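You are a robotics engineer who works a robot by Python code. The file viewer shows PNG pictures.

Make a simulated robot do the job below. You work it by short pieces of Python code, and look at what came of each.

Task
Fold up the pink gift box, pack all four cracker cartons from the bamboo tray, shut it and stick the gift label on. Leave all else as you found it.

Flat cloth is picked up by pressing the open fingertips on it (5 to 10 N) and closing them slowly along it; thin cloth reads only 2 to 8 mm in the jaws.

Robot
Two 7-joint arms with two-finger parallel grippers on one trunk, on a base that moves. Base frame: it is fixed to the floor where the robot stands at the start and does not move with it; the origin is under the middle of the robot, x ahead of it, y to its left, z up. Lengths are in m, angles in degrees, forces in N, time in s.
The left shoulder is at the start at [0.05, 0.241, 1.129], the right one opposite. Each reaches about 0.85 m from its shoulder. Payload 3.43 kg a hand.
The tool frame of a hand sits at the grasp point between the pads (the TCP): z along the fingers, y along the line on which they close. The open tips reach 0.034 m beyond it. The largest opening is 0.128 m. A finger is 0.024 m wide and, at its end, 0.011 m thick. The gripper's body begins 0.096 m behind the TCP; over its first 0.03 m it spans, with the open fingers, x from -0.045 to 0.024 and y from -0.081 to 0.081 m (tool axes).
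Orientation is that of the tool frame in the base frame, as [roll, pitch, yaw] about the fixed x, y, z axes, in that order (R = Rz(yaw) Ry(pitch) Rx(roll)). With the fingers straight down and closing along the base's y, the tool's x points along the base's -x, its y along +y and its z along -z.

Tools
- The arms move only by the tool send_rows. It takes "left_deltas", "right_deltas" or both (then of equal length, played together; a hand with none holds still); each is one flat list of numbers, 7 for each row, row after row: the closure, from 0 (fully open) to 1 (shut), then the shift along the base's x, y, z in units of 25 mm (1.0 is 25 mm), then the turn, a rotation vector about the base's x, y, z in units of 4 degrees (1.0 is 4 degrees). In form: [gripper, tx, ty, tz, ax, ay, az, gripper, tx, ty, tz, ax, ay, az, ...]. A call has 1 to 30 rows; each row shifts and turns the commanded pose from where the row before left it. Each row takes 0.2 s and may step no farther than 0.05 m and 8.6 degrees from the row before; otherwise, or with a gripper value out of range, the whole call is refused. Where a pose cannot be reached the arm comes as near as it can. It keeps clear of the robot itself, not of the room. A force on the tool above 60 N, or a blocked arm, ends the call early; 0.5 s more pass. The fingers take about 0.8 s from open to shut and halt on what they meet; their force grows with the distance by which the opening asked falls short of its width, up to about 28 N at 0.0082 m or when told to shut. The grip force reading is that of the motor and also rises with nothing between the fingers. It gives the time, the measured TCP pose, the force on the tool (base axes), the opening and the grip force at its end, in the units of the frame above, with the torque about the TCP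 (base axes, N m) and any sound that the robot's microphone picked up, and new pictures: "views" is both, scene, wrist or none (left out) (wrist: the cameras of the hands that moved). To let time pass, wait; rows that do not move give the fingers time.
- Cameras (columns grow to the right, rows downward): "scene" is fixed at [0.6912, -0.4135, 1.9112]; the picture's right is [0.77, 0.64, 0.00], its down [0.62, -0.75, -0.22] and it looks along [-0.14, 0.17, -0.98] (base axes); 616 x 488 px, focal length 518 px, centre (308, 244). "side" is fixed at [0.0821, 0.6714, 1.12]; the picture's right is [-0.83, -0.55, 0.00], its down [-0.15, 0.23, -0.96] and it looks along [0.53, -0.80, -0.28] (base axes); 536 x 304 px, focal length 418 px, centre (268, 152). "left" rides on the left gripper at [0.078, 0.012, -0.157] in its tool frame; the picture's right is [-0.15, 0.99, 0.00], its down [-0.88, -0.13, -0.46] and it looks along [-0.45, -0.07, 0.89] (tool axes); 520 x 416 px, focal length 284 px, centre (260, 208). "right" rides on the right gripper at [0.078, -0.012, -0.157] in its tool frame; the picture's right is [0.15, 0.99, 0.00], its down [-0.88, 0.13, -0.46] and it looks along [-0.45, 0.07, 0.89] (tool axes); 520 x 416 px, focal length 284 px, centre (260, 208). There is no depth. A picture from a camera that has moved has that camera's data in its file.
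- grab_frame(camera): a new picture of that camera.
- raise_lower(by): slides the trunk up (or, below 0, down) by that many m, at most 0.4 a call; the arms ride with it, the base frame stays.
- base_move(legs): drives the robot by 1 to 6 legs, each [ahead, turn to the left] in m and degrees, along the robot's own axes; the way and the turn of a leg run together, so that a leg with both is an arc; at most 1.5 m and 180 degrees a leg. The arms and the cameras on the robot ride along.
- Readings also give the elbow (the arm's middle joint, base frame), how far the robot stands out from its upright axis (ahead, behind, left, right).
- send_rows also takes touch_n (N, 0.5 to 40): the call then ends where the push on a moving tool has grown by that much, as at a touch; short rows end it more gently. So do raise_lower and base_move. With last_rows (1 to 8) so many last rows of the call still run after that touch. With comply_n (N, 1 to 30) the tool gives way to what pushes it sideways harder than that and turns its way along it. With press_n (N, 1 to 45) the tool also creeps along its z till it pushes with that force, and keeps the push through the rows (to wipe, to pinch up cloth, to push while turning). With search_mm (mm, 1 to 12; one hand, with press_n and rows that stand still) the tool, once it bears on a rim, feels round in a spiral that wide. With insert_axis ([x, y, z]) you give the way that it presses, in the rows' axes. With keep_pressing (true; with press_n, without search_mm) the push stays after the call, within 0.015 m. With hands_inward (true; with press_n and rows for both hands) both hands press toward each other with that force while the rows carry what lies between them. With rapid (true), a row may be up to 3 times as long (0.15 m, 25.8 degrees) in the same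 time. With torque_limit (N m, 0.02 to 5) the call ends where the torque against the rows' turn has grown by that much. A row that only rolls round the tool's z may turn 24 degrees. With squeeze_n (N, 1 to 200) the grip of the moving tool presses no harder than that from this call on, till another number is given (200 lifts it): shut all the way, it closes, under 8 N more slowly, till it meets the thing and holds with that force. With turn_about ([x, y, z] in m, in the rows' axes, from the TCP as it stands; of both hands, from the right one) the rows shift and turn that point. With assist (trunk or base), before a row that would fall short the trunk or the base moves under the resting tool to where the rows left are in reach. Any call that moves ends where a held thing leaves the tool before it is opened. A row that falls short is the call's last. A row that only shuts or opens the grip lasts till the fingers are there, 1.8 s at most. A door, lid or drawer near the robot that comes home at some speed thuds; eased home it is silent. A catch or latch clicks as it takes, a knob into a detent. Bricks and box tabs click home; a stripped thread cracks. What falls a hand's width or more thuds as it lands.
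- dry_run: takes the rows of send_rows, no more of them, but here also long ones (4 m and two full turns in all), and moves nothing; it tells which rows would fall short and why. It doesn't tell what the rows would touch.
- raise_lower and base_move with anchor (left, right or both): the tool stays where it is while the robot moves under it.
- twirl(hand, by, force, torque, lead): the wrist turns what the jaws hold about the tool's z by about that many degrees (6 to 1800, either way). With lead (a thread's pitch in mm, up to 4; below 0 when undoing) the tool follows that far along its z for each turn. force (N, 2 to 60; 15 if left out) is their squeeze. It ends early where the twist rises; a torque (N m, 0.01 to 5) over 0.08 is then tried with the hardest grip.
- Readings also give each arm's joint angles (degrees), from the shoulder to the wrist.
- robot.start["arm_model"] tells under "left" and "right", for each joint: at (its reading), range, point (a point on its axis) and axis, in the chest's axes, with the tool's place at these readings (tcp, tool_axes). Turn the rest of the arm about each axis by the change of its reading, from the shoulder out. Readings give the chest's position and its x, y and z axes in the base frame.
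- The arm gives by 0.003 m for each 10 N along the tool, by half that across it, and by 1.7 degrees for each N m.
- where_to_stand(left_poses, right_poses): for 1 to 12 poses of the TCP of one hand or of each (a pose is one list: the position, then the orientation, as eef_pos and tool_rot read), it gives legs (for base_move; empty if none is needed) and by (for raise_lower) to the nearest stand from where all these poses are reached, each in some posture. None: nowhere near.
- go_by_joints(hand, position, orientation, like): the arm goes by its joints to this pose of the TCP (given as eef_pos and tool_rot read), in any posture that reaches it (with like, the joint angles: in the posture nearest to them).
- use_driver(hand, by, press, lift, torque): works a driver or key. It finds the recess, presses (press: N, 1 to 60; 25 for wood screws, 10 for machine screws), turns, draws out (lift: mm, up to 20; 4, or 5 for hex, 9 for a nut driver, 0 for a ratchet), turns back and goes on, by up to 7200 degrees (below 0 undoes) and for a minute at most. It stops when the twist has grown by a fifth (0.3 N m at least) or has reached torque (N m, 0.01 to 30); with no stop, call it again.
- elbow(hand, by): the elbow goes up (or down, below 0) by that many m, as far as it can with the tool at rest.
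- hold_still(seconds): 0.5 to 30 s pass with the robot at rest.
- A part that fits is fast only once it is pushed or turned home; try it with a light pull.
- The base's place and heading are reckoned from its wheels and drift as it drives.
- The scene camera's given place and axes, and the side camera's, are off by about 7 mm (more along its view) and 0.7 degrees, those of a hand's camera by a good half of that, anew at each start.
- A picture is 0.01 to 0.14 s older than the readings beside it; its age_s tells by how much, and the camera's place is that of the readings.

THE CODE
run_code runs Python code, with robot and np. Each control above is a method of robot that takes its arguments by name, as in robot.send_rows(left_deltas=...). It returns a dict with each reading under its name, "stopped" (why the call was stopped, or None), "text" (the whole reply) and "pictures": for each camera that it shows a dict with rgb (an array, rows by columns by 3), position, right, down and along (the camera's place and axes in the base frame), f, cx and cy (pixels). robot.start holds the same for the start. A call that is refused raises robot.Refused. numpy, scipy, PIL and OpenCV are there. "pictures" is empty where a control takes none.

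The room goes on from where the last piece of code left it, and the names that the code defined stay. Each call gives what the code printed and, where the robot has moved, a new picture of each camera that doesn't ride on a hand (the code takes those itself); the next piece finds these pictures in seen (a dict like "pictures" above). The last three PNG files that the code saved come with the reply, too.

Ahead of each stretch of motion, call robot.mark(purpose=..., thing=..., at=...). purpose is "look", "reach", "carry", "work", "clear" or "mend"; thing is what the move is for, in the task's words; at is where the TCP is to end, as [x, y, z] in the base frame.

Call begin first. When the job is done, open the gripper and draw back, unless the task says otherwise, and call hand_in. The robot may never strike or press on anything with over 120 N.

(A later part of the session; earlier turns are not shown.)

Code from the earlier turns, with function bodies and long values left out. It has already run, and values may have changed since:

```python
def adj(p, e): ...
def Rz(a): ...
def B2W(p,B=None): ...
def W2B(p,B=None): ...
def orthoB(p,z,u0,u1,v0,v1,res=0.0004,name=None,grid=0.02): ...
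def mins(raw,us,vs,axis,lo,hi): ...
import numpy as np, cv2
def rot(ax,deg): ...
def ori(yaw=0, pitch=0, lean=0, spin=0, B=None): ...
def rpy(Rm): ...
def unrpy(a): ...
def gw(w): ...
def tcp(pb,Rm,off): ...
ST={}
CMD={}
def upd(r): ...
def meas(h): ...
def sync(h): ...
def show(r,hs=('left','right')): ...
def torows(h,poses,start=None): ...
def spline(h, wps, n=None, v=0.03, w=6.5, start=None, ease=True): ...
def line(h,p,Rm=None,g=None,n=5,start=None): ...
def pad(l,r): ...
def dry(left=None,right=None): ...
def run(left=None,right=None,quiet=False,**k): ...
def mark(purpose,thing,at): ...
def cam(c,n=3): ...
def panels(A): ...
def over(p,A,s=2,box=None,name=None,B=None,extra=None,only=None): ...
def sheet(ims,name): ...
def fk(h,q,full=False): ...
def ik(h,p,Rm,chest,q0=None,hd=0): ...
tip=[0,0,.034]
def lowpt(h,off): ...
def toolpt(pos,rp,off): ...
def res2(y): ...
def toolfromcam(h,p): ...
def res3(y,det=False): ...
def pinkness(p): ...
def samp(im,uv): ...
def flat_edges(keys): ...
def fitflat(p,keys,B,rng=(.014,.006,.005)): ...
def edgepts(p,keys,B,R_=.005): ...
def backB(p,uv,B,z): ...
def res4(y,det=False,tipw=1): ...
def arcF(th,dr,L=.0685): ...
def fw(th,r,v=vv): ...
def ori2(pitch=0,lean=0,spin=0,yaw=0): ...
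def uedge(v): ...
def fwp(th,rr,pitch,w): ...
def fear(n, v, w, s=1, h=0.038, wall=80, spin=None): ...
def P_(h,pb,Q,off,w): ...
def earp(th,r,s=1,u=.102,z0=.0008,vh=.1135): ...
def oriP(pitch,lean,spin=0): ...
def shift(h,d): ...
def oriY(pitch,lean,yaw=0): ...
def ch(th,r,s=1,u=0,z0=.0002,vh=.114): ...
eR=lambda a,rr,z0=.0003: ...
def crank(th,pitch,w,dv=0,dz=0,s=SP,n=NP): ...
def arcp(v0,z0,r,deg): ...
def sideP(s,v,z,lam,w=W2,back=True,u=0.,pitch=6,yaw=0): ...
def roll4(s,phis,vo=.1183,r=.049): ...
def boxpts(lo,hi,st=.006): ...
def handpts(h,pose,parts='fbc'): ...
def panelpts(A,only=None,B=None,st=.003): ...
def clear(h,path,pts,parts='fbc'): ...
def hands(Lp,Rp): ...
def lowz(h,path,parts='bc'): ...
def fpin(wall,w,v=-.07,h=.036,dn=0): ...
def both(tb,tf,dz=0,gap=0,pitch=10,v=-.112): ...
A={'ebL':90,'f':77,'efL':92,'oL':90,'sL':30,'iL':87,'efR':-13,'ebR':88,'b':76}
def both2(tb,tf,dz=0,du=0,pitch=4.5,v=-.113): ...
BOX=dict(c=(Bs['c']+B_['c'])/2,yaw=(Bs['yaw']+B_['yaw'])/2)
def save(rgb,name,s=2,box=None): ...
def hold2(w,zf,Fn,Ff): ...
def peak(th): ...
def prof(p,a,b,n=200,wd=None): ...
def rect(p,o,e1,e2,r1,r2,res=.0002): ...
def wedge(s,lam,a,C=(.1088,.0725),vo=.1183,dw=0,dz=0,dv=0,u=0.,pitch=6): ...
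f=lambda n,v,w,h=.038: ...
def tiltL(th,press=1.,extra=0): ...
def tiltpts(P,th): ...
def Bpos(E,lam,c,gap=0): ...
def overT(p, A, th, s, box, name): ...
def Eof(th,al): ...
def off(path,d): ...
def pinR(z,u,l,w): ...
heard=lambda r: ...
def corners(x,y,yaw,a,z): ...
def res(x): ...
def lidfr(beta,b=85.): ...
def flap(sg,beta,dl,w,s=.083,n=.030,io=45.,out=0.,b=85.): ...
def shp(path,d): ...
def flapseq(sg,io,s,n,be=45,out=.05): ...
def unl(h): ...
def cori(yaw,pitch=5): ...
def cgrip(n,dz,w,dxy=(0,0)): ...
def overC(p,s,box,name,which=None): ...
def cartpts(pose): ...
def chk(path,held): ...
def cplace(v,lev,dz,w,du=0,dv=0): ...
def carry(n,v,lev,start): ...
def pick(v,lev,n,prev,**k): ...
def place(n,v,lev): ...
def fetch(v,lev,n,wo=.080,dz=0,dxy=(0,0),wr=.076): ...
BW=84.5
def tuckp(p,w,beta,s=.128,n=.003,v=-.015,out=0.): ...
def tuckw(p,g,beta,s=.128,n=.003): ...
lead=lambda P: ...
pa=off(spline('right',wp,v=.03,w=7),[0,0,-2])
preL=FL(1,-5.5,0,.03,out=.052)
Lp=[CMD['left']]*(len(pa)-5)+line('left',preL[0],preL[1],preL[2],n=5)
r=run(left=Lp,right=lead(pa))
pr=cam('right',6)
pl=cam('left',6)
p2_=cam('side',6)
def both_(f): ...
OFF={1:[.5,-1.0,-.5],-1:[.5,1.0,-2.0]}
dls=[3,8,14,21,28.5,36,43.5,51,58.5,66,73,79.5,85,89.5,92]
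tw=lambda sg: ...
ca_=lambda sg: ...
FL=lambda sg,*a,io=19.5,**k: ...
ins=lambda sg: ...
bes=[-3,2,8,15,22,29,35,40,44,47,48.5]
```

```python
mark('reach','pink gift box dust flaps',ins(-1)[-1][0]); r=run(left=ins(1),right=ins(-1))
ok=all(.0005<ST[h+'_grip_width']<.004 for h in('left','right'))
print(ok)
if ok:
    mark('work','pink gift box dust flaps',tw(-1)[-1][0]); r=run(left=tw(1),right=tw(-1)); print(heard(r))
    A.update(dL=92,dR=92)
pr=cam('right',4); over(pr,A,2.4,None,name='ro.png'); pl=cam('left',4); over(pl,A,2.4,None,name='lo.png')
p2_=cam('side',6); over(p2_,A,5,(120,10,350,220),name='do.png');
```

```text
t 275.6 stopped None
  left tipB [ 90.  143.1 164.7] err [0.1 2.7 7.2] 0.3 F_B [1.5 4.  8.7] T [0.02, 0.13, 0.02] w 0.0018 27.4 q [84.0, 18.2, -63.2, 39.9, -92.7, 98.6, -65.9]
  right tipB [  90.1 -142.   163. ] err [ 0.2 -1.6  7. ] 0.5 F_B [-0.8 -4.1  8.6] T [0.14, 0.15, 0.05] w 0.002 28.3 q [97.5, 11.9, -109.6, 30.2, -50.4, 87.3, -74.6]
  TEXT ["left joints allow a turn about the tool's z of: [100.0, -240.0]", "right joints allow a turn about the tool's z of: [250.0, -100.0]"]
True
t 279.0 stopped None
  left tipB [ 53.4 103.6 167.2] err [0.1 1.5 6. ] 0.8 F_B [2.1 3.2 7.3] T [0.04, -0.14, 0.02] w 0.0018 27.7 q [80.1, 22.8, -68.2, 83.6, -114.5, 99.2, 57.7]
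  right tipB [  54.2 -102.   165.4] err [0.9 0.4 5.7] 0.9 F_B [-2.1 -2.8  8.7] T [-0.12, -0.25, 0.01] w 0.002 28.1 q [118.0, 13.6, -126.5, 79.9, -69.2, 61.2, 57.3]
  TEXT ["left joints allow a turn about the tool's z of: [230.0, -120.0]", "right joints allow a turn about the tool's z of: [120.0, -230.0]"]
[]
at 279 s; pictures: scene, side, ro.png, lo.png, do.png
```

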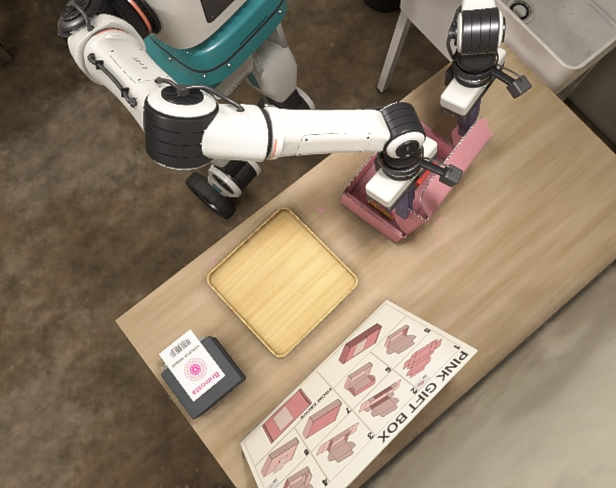

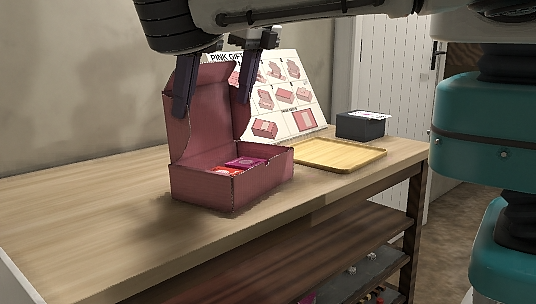

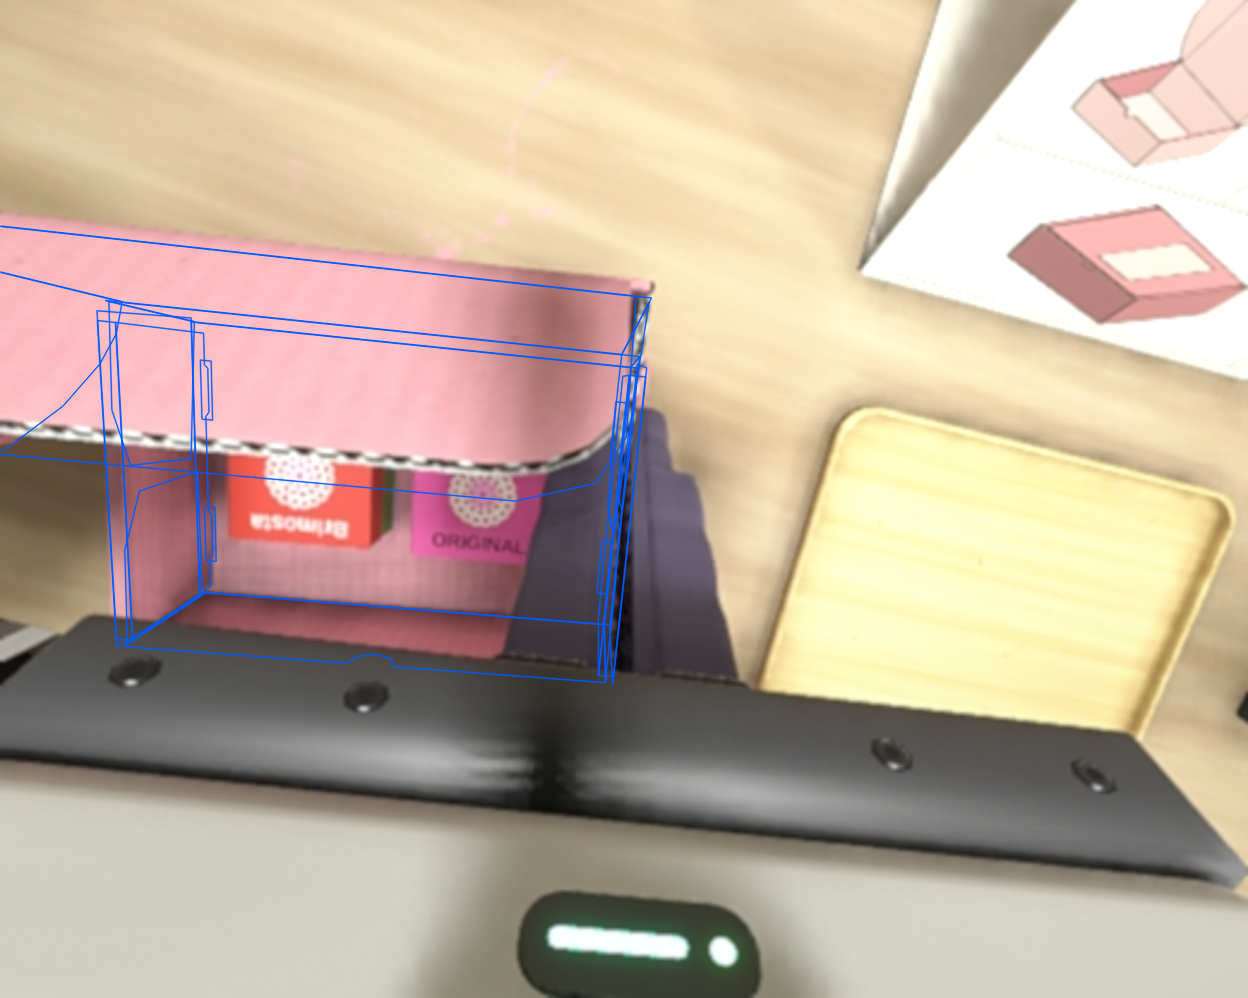

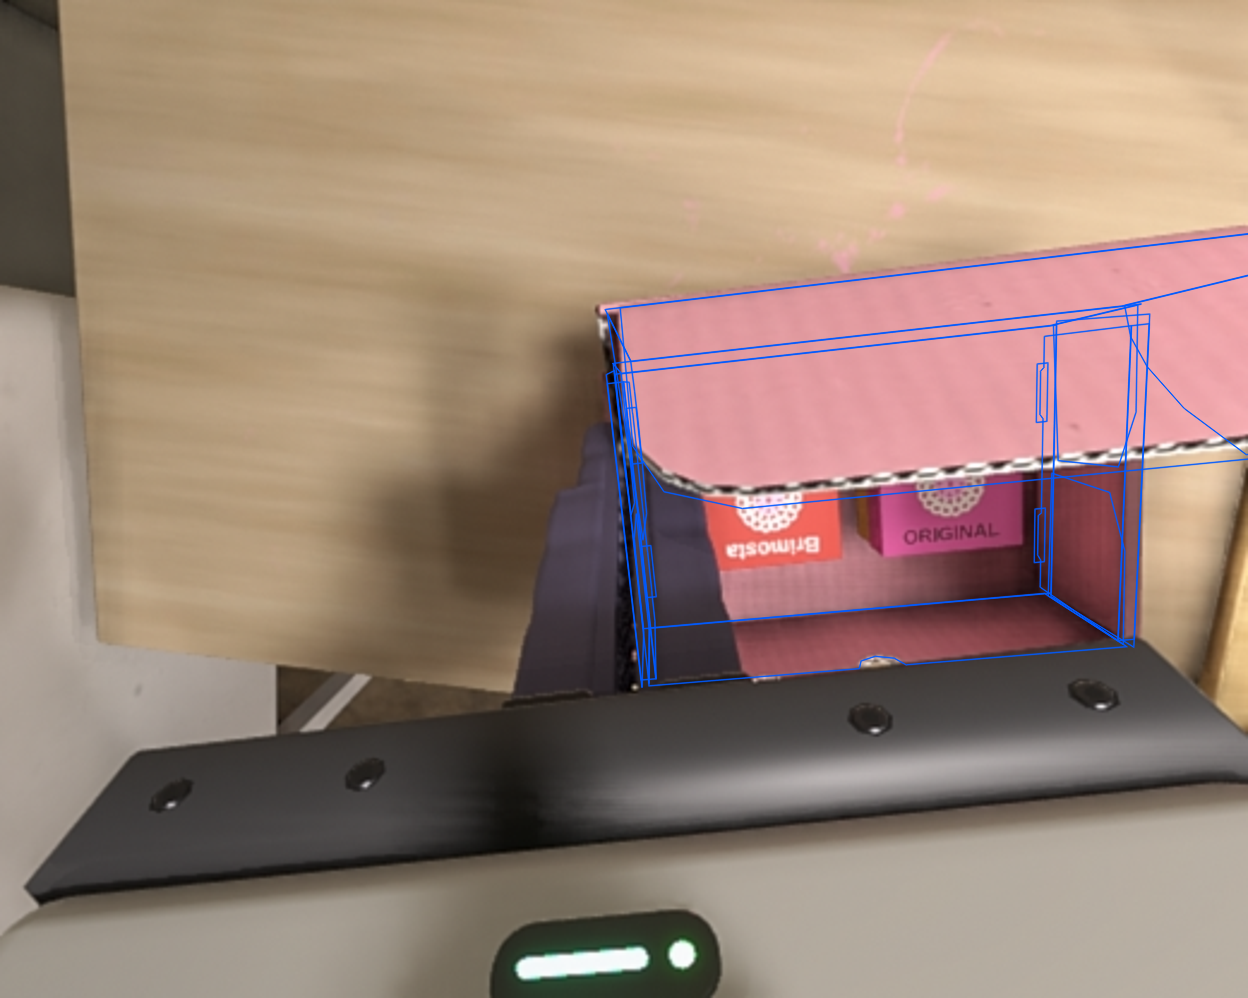

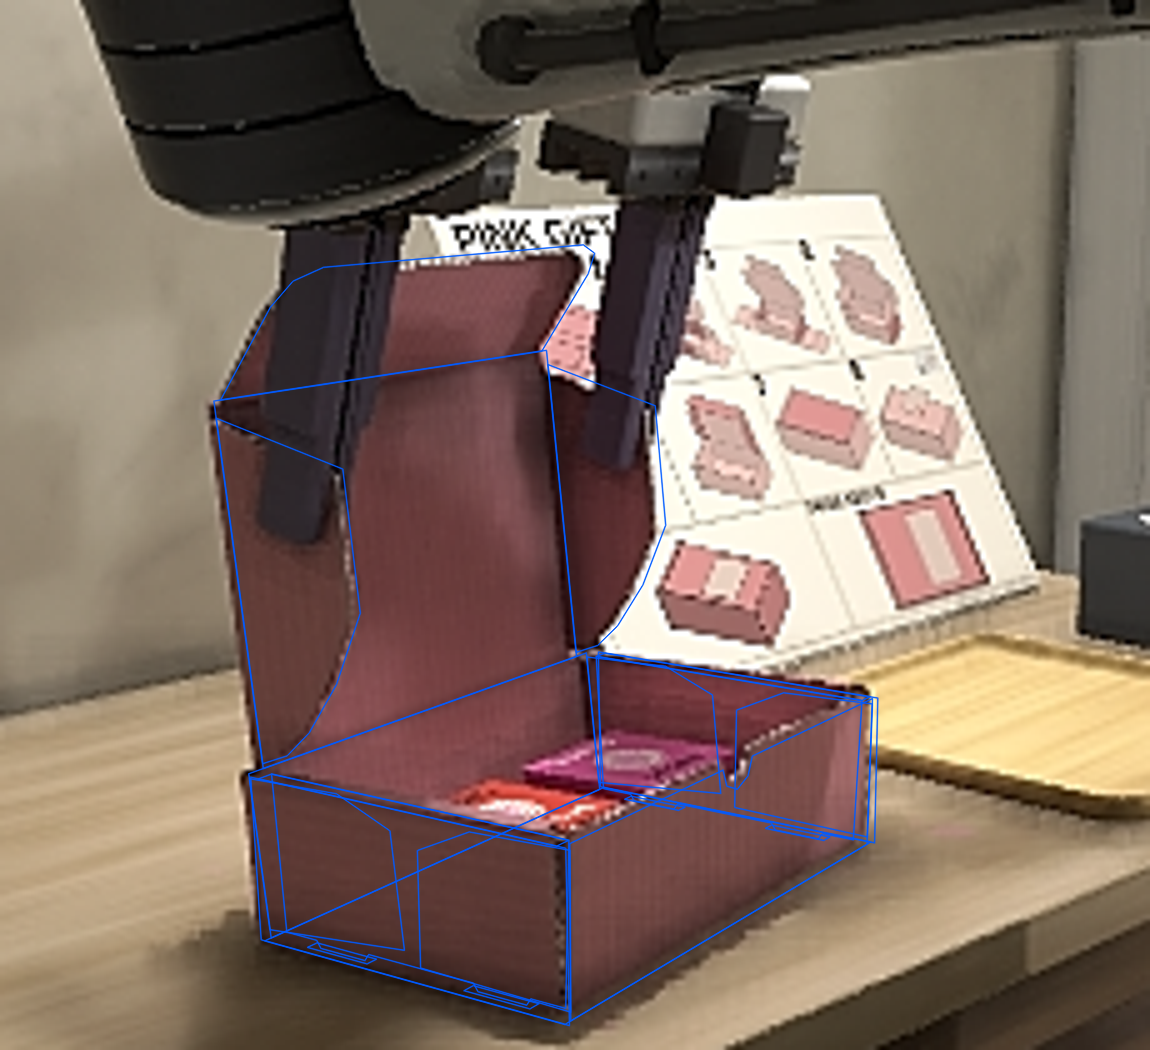

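```python
Hh=B2W(lidfr(0,BW)[0]+[.0008,0,0]); VA=Rz(BOX['yaw'])[:,1]
base={}
for h in('left','right'):
    p,R=meas(h); print(h,np.round((p-CMD[h][0])*1000,1))
    base[h]=(p+np.array([0,0,-.0005])-VA*((p-CMD[h][0])@VA)*.6,CMD[h][1])
def swing(h,be,dz=-.0015):
    Rt=rot(VA,-(be+5.5)); p,R=base[h]; return (Hh+Rt@(p-Hh)+[0,0,dz],Rt@R,1.0)
bes=[-4,0,6,13,20,27,33,38.5,43,46.5,48.5]
Lp=[swing('left',b_) for b_ in bes]; Rp=[swing('right',b_) for b_ in bes]
d=dry(Lp,Rp)
if 'short' not in d['text']:
    mark('work','pink gift box lid',Rp[-1][0]); r=run(left=Lp,right=Rp); print(heard(r))
    A.update(l=54)
    pr=cam('right',4); over(pr,A,2.4,None,name='ro.png'); pl=cam('left',4); over(pl,A,2.4,None,name='lo.png')
    p2_=cam('side',6); over(p2_,A,5,(120,40,350,220),name='do.png');
```

```text
left [0.1 1.5 6. ]
right [0.9 0.4 5.7]
DRY every row is in reach
t 281.8 stopped None
  left tipB [-15.4 102.4 103.5] err [-0.7 -0.5  1.5] 0.6 F_B [0.7 0.1 4.3] T [0.13, -0.08, 0.09] w 0.0018 28.1 q [103.3, 5.6, -146.1, 126.4, -163.5, 94.8, 152.0]
  right tipB [ -13.3 -102.7  102.1] err [-0.6 -0.5  0.5] 1.0 F_B [-2.  -3.   0.2] T [0.08, -0.35, 0.03] w 0.002 27.8 q [103.5, 3.9, -145.6, 124.4, -164.4, 92.3, 151.7]
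  TEXT ["left joints allow a turn about the tool's z of: [320.0, -20.0]", "right joints allow a turn about the tool's z of: [20.0, -320.0]"]
[]
at 282 s; pictures: scene, side, ro.png, lo.png, do.png
```

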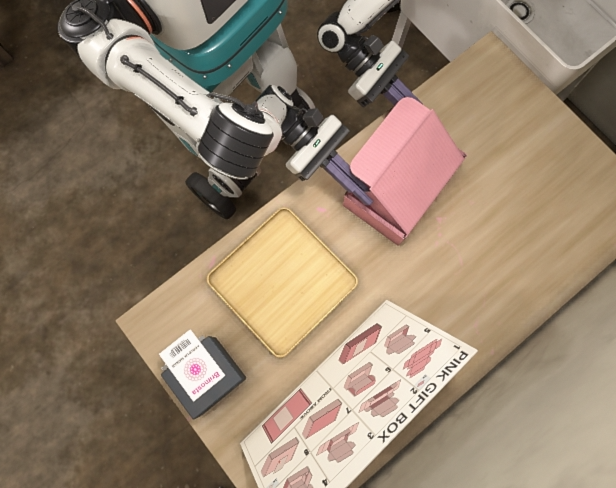

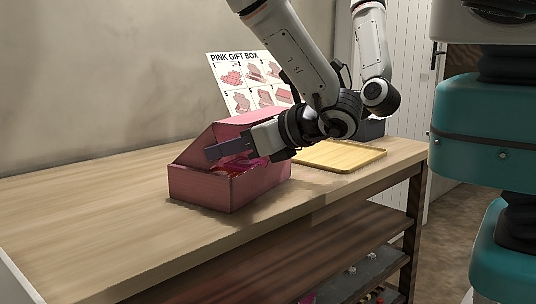

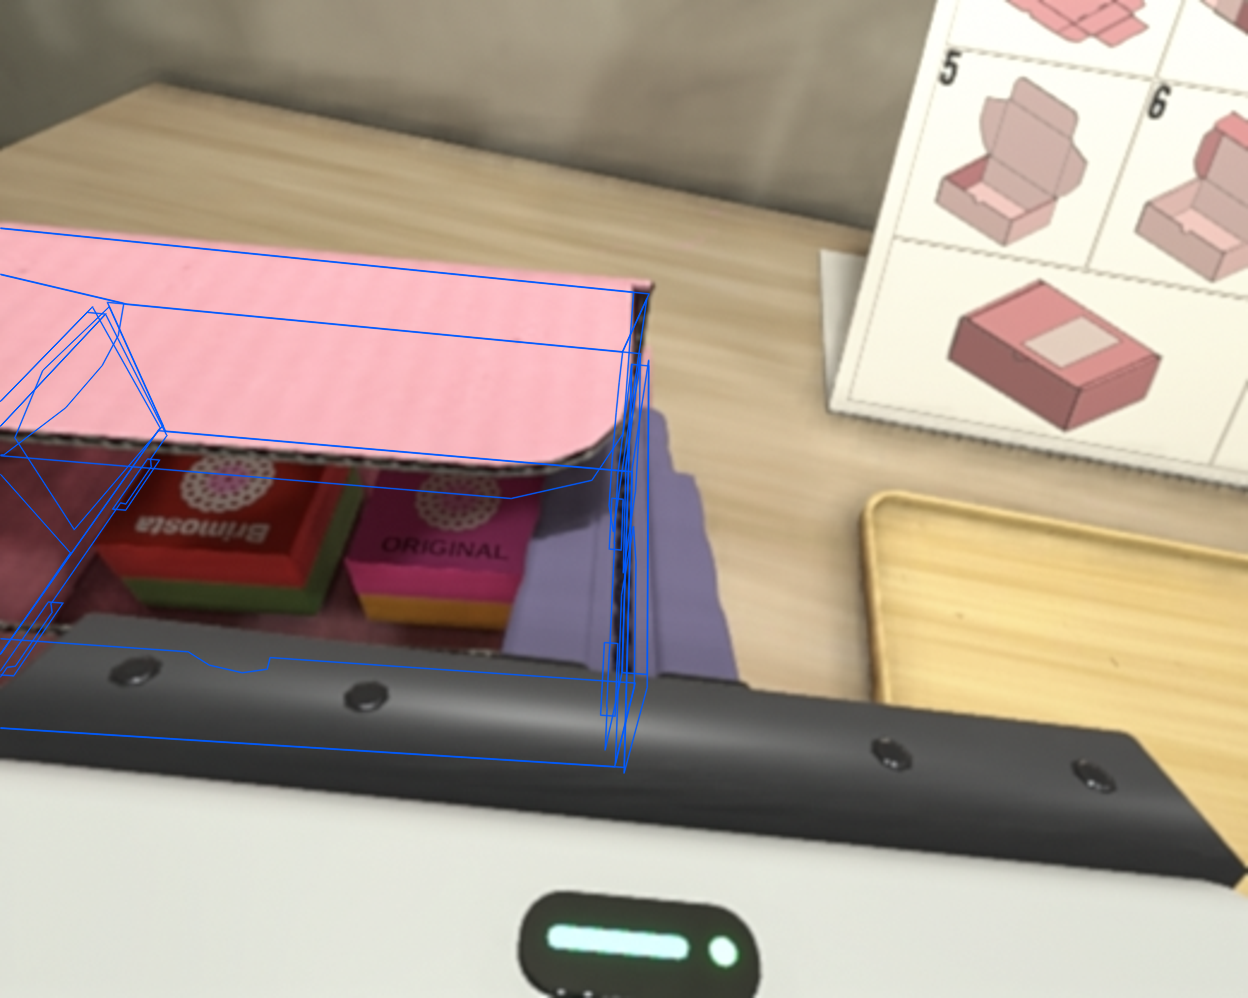

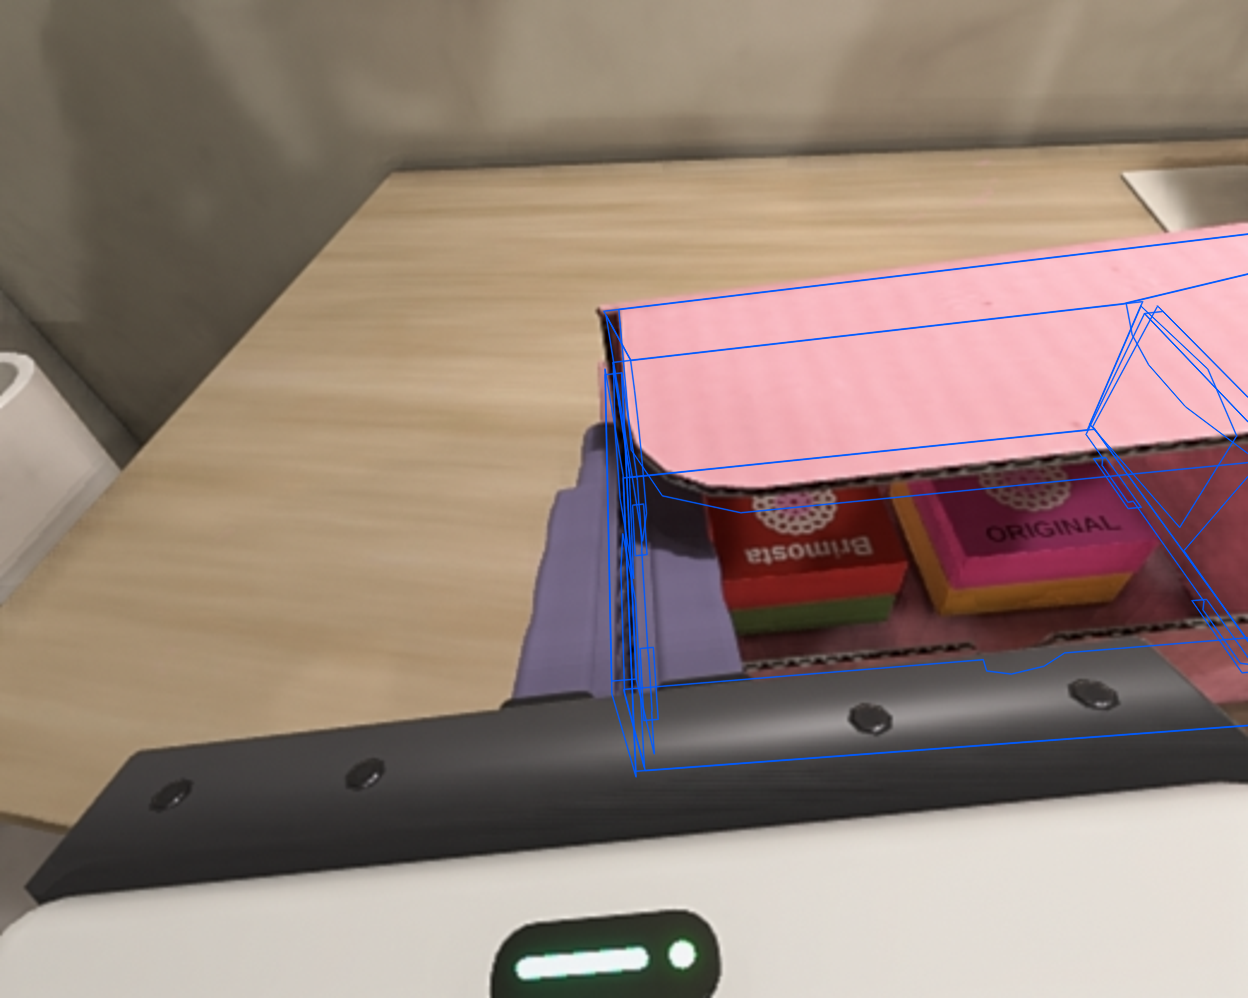

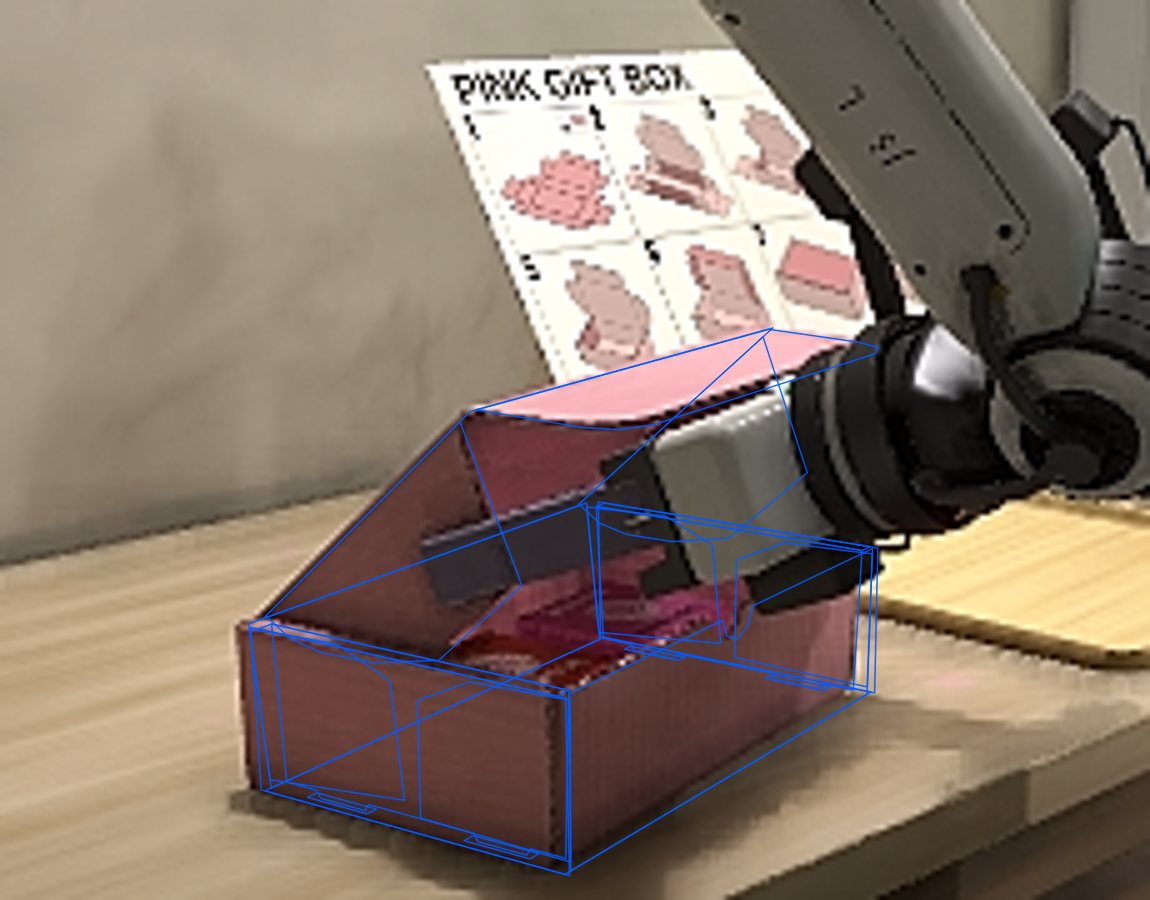

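```python
BOX['c']=B2W(np.array([.0068,0,0])); BW=90.; A.update(b=90,l=48.5,t=39,f=89.5)
ps_=cam('scene',8); over(ps_,A,7,(320,80,490,260),name='s.png'); over(p2_,A,7,(150,100,310,220),name='do.png'); over(pl,A,2.4,None,name='lo.png')
TC=np.array([[a,b,c] for a,b,c in [(sx*.012,sy*.009,.034) for sx in(1,-1) for sy in(1,-1)]])
def onplane(Q,pt,nrm,gap,w=0.):
    # the closed fingertips' nearest corner lies at pt + gap*nrm (box frame)
    Qb=Rz(-BOX['yaw'])@Q; d=TC@Qb.T@nrm; m=d<d.min()+.0012
    return (tcp(pt+gap*nrm,Q,TC[m].mean(0)),Q,gw(w) if w else 1.0)
def press(be,gap=0.,s=.070,v=.022,pitch=8,lean=-33):
    H,sh,nh=lidfr(be,BW); return onplane(ori2(pitch=pitch,lean=lean,spin=180),H+s*sh+[0,v,0],-nh,gap+.0011)
def alongL(h,d,w,dv=0,dz=0): p,R,g=CMD[h]; return (p-R[:,2]*d+VA*dv+[0,0,dz],R,gw(w))
opL=[alongL('left',0,.013)]*2
wp=[alongL('left',.036,.013,.002),alongL('left',.052,.012,.022,.004),
    P_('left',[-.06,.15,.15],ori2(pitch=52,lean=-8,spin=180),tip,.006),P_('left',[-.015,.125,.185],ori2(pitch=30,lean=-20,spin=180),tip,.004),press(48.5,.025,v=.04),press(48.5,.001)]
La=spline('left',wp,start=opL[-1],v=.03,w=6.5)
print(len(La),clear('left',La,panelpts(A))); print(min(hands(La,[CMD['right']])))
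dry(opL+La,None);
```

```text
18 [5, 7, 19, 19, 24, 32, 34, 30, 26, 21, 21, 25, 28, 32, 32, 27, 17, 1]
37
DRY left hand would fall short: row 7 (row 7: joint 3, 5 at its end (1 is at the shoulder); short by 0.017 m and 5.0 degrees; another posture of the arm reaches the last pose; with assist the robot looks for a place from which the rows are in reach)
at 282 s; pictures: scene, side, s.png, do.png, lo.png
```

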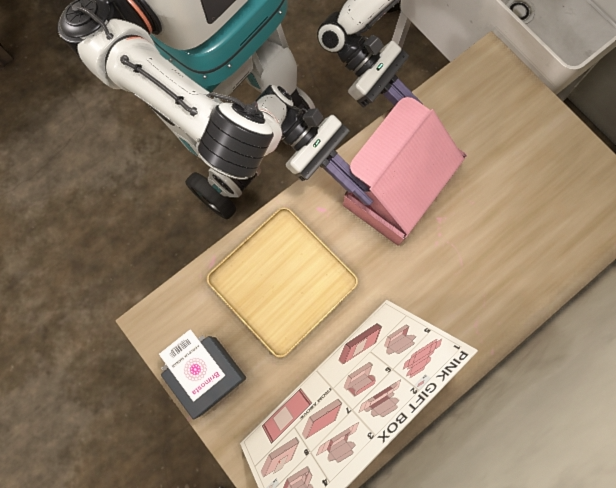

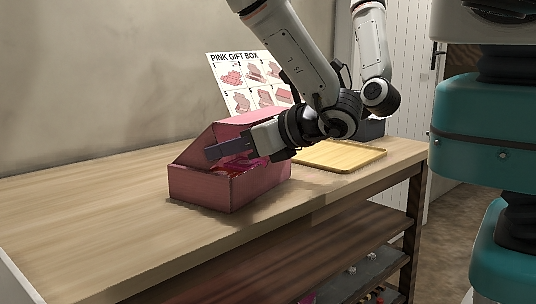

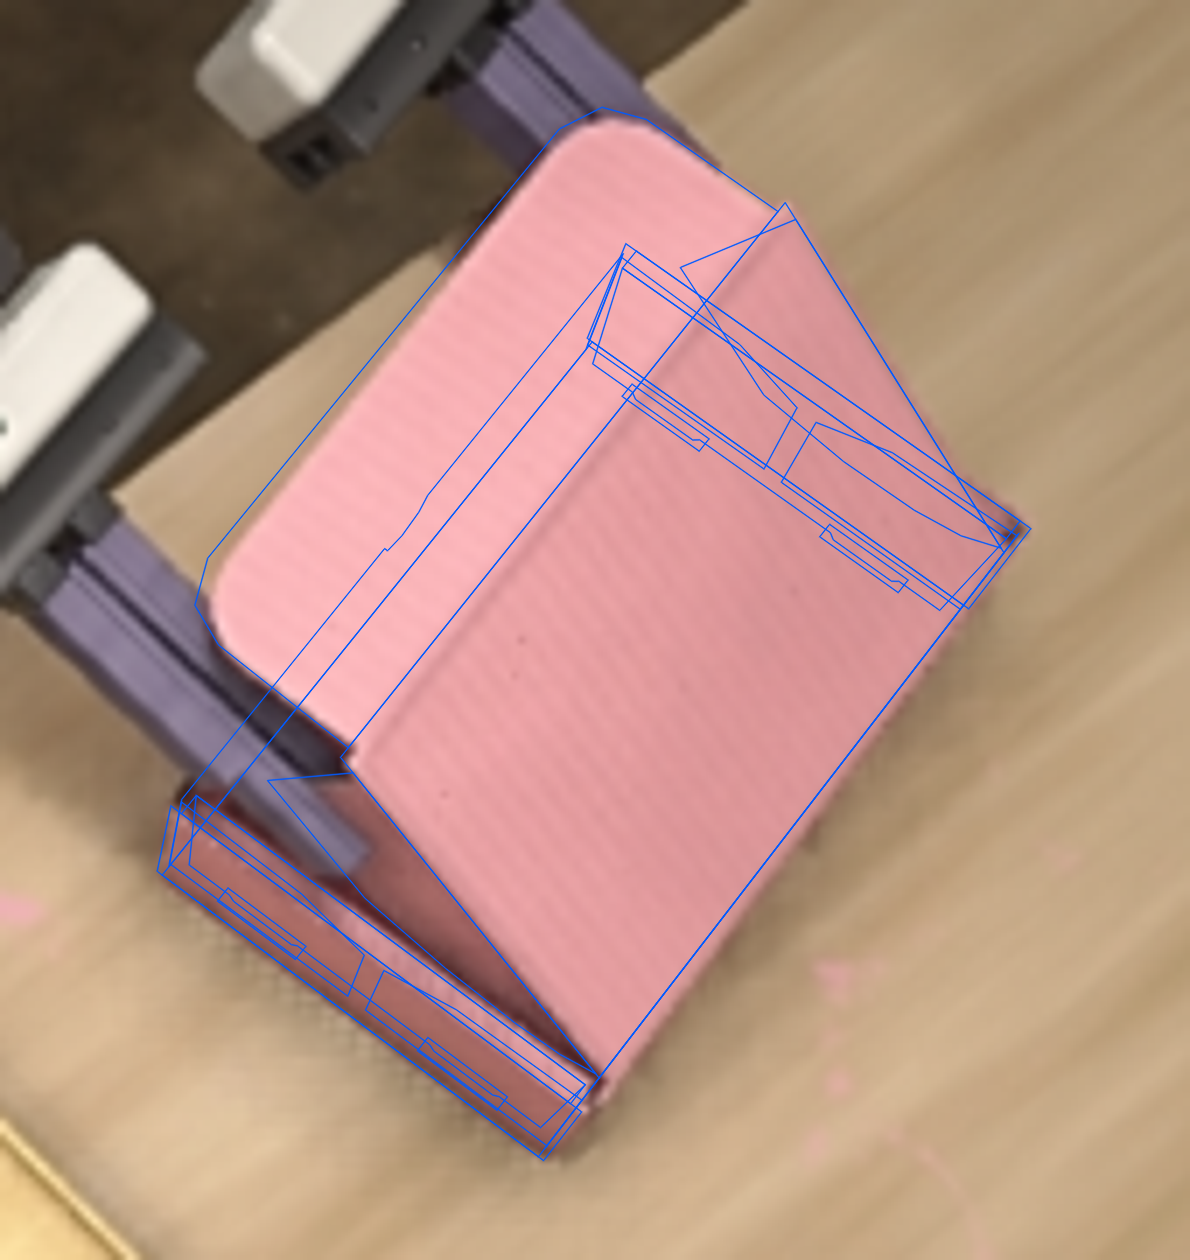

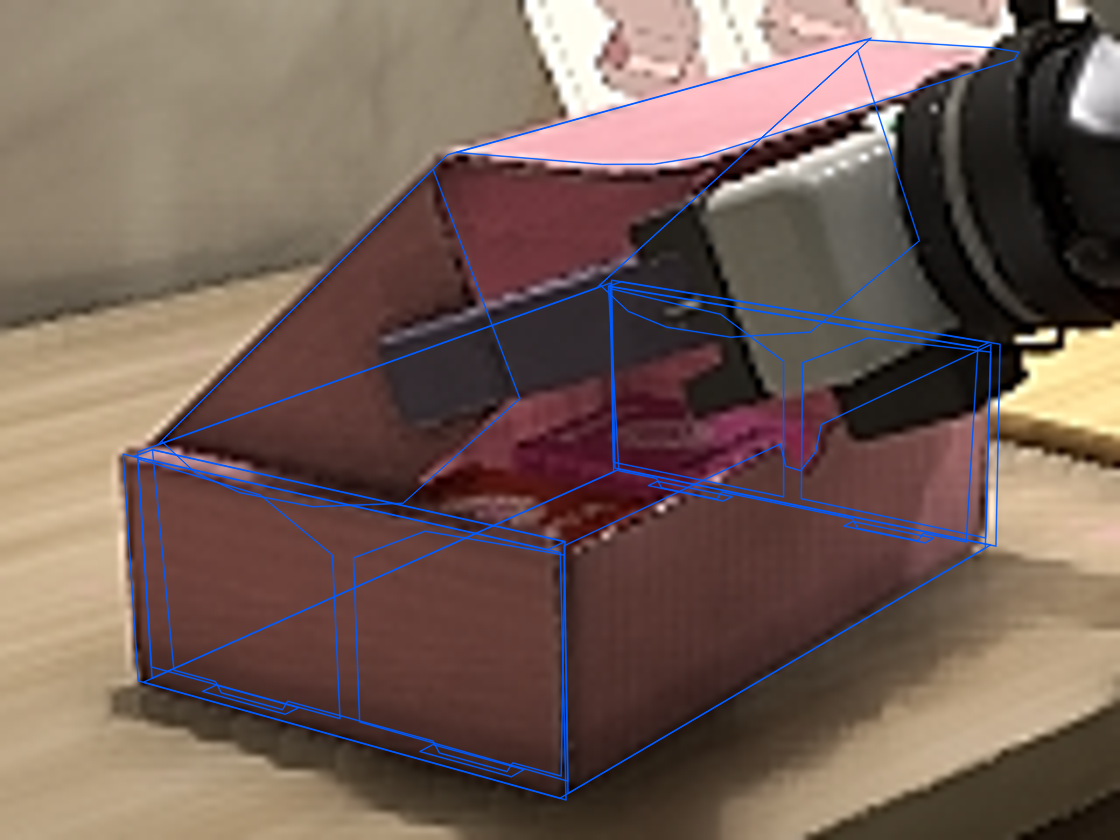

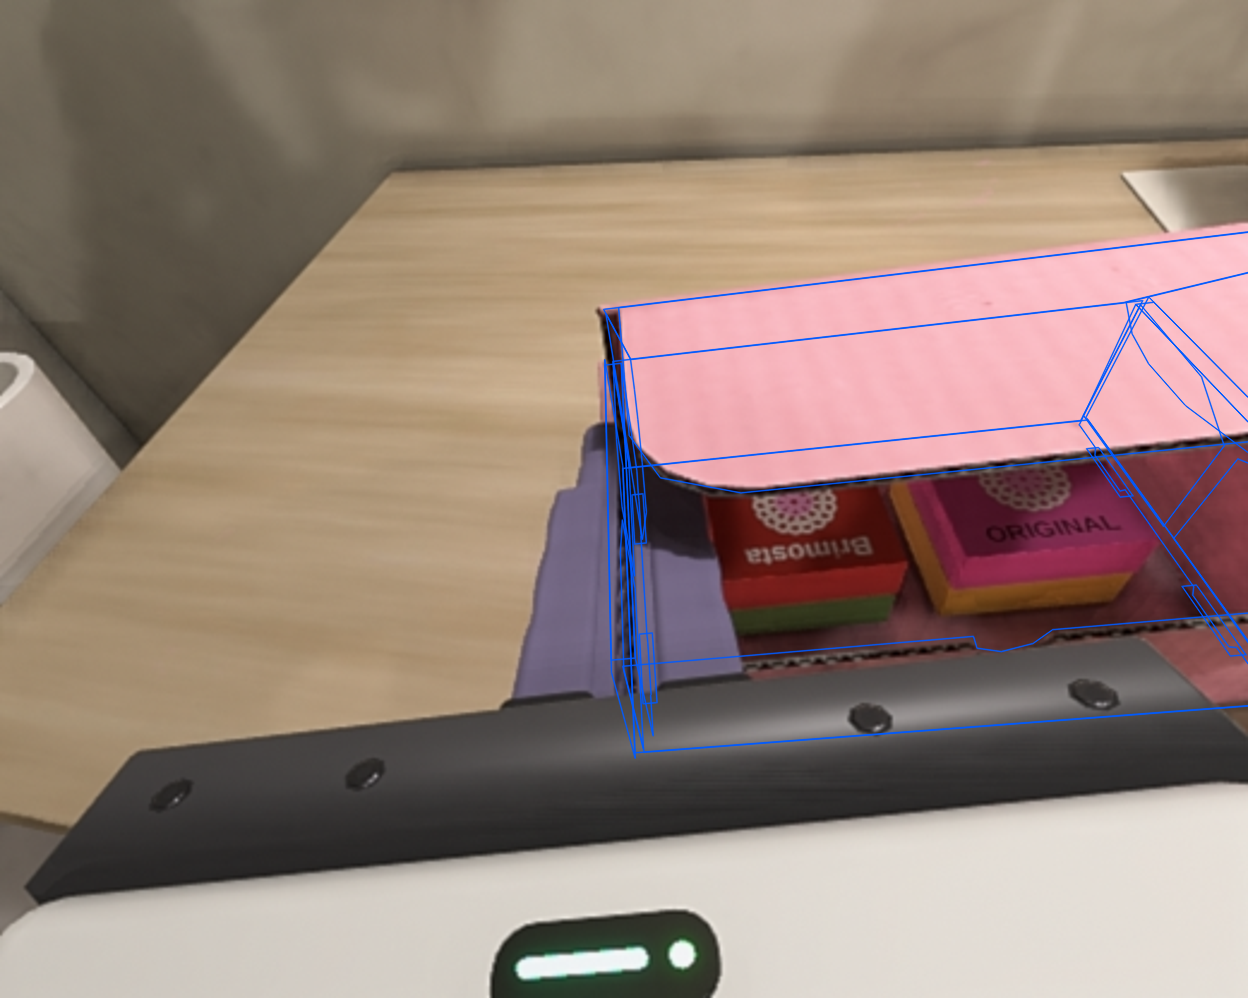

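```python
def outwp(sg,pit,yw,v=.132,z=.122,u=-.068): return P_('x',[u,sg*v,z],ori2(pitch=pit,lean=0,spin=180,yaw=sg*yw),tip,.010)
for pit,yw in((62,4),(58,4),(58,0),(54,0)):
    wp=[alongL('left',.034,.013,.001),outwp(1,pit,yw),
        P_('left',[-.052,.148,.16],ori2(pitch=42,lean=-6,spin=180),tip,.006),P_('left',[-.012,.118,.182],ori2(pitch=26,lean=-19,spin=180),tip,.004),press(48.5,.025,v=.04),press(48.5,.001)]
    La=spline('left',wp,start=opL[-1],v=.03,w=6.5)
    print(pit,yw,len(La),clear('left',La,panelpts(A)),min(hands(La,[CMD['right']])))
    if 'short' not in dry(opL+La,None)['text']: break
```

```text
62 4 18 [6, 7, 17, 20, 21, 26, 30, 30, 25, 18, 17, 22, 27, 31, 31, 27, 17, 1] 37
DRY every row is in reach
at 282 s; pictures: scene, side
```

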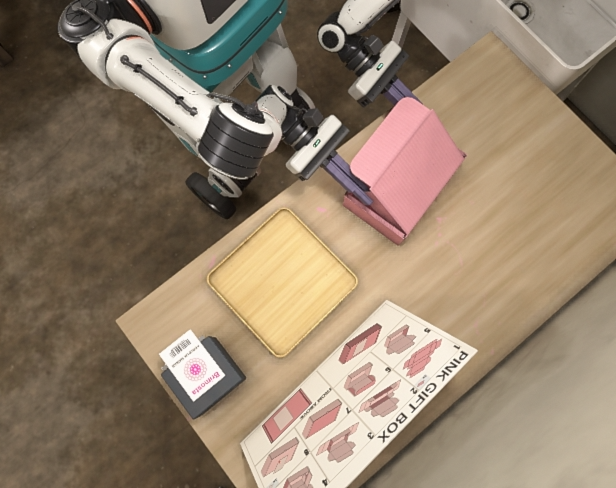

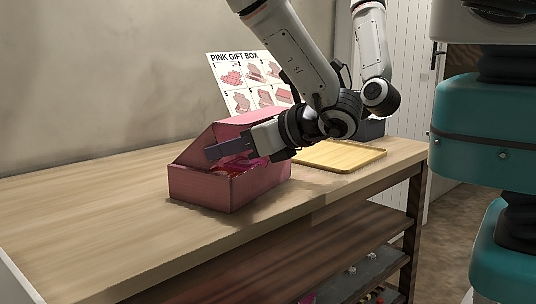

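```python
La[-1]=press(48.5,-.0005)
mark('reach','pink gift box lid',La[-1][0]); r=run(left=opL+La); print(heard(r),ST['right_contact_force'],ST['right_wrist_torque'])
pl=cam('left',4); over(pl,A,2.4,None,name='lo.png')
p2_=cam('side',6); over(p2_,A,7,(150,80,310,220),name='do.png');
```

```text
t 287.5 stopped None
  left tipB [ 33.9  16.  122.7] err [0.7 1.6 0.6] 0.2 F_B [2.4 2.8 2.3] T [0.08, -0.03, -0.02] w 0.0001 22.1 q [97.6, 30.0, -109.4, 80.9, -60.2, 46.9, 37.4]
  TEXT ["left joints allow a turn about the tool's z of: [210.0, -160.0]"]
[] [-2.8, -0.6, 1.6] [0.07, -0.05, 0.15]
at 288 s; pictures: scene, side, lo.png, do.png
```

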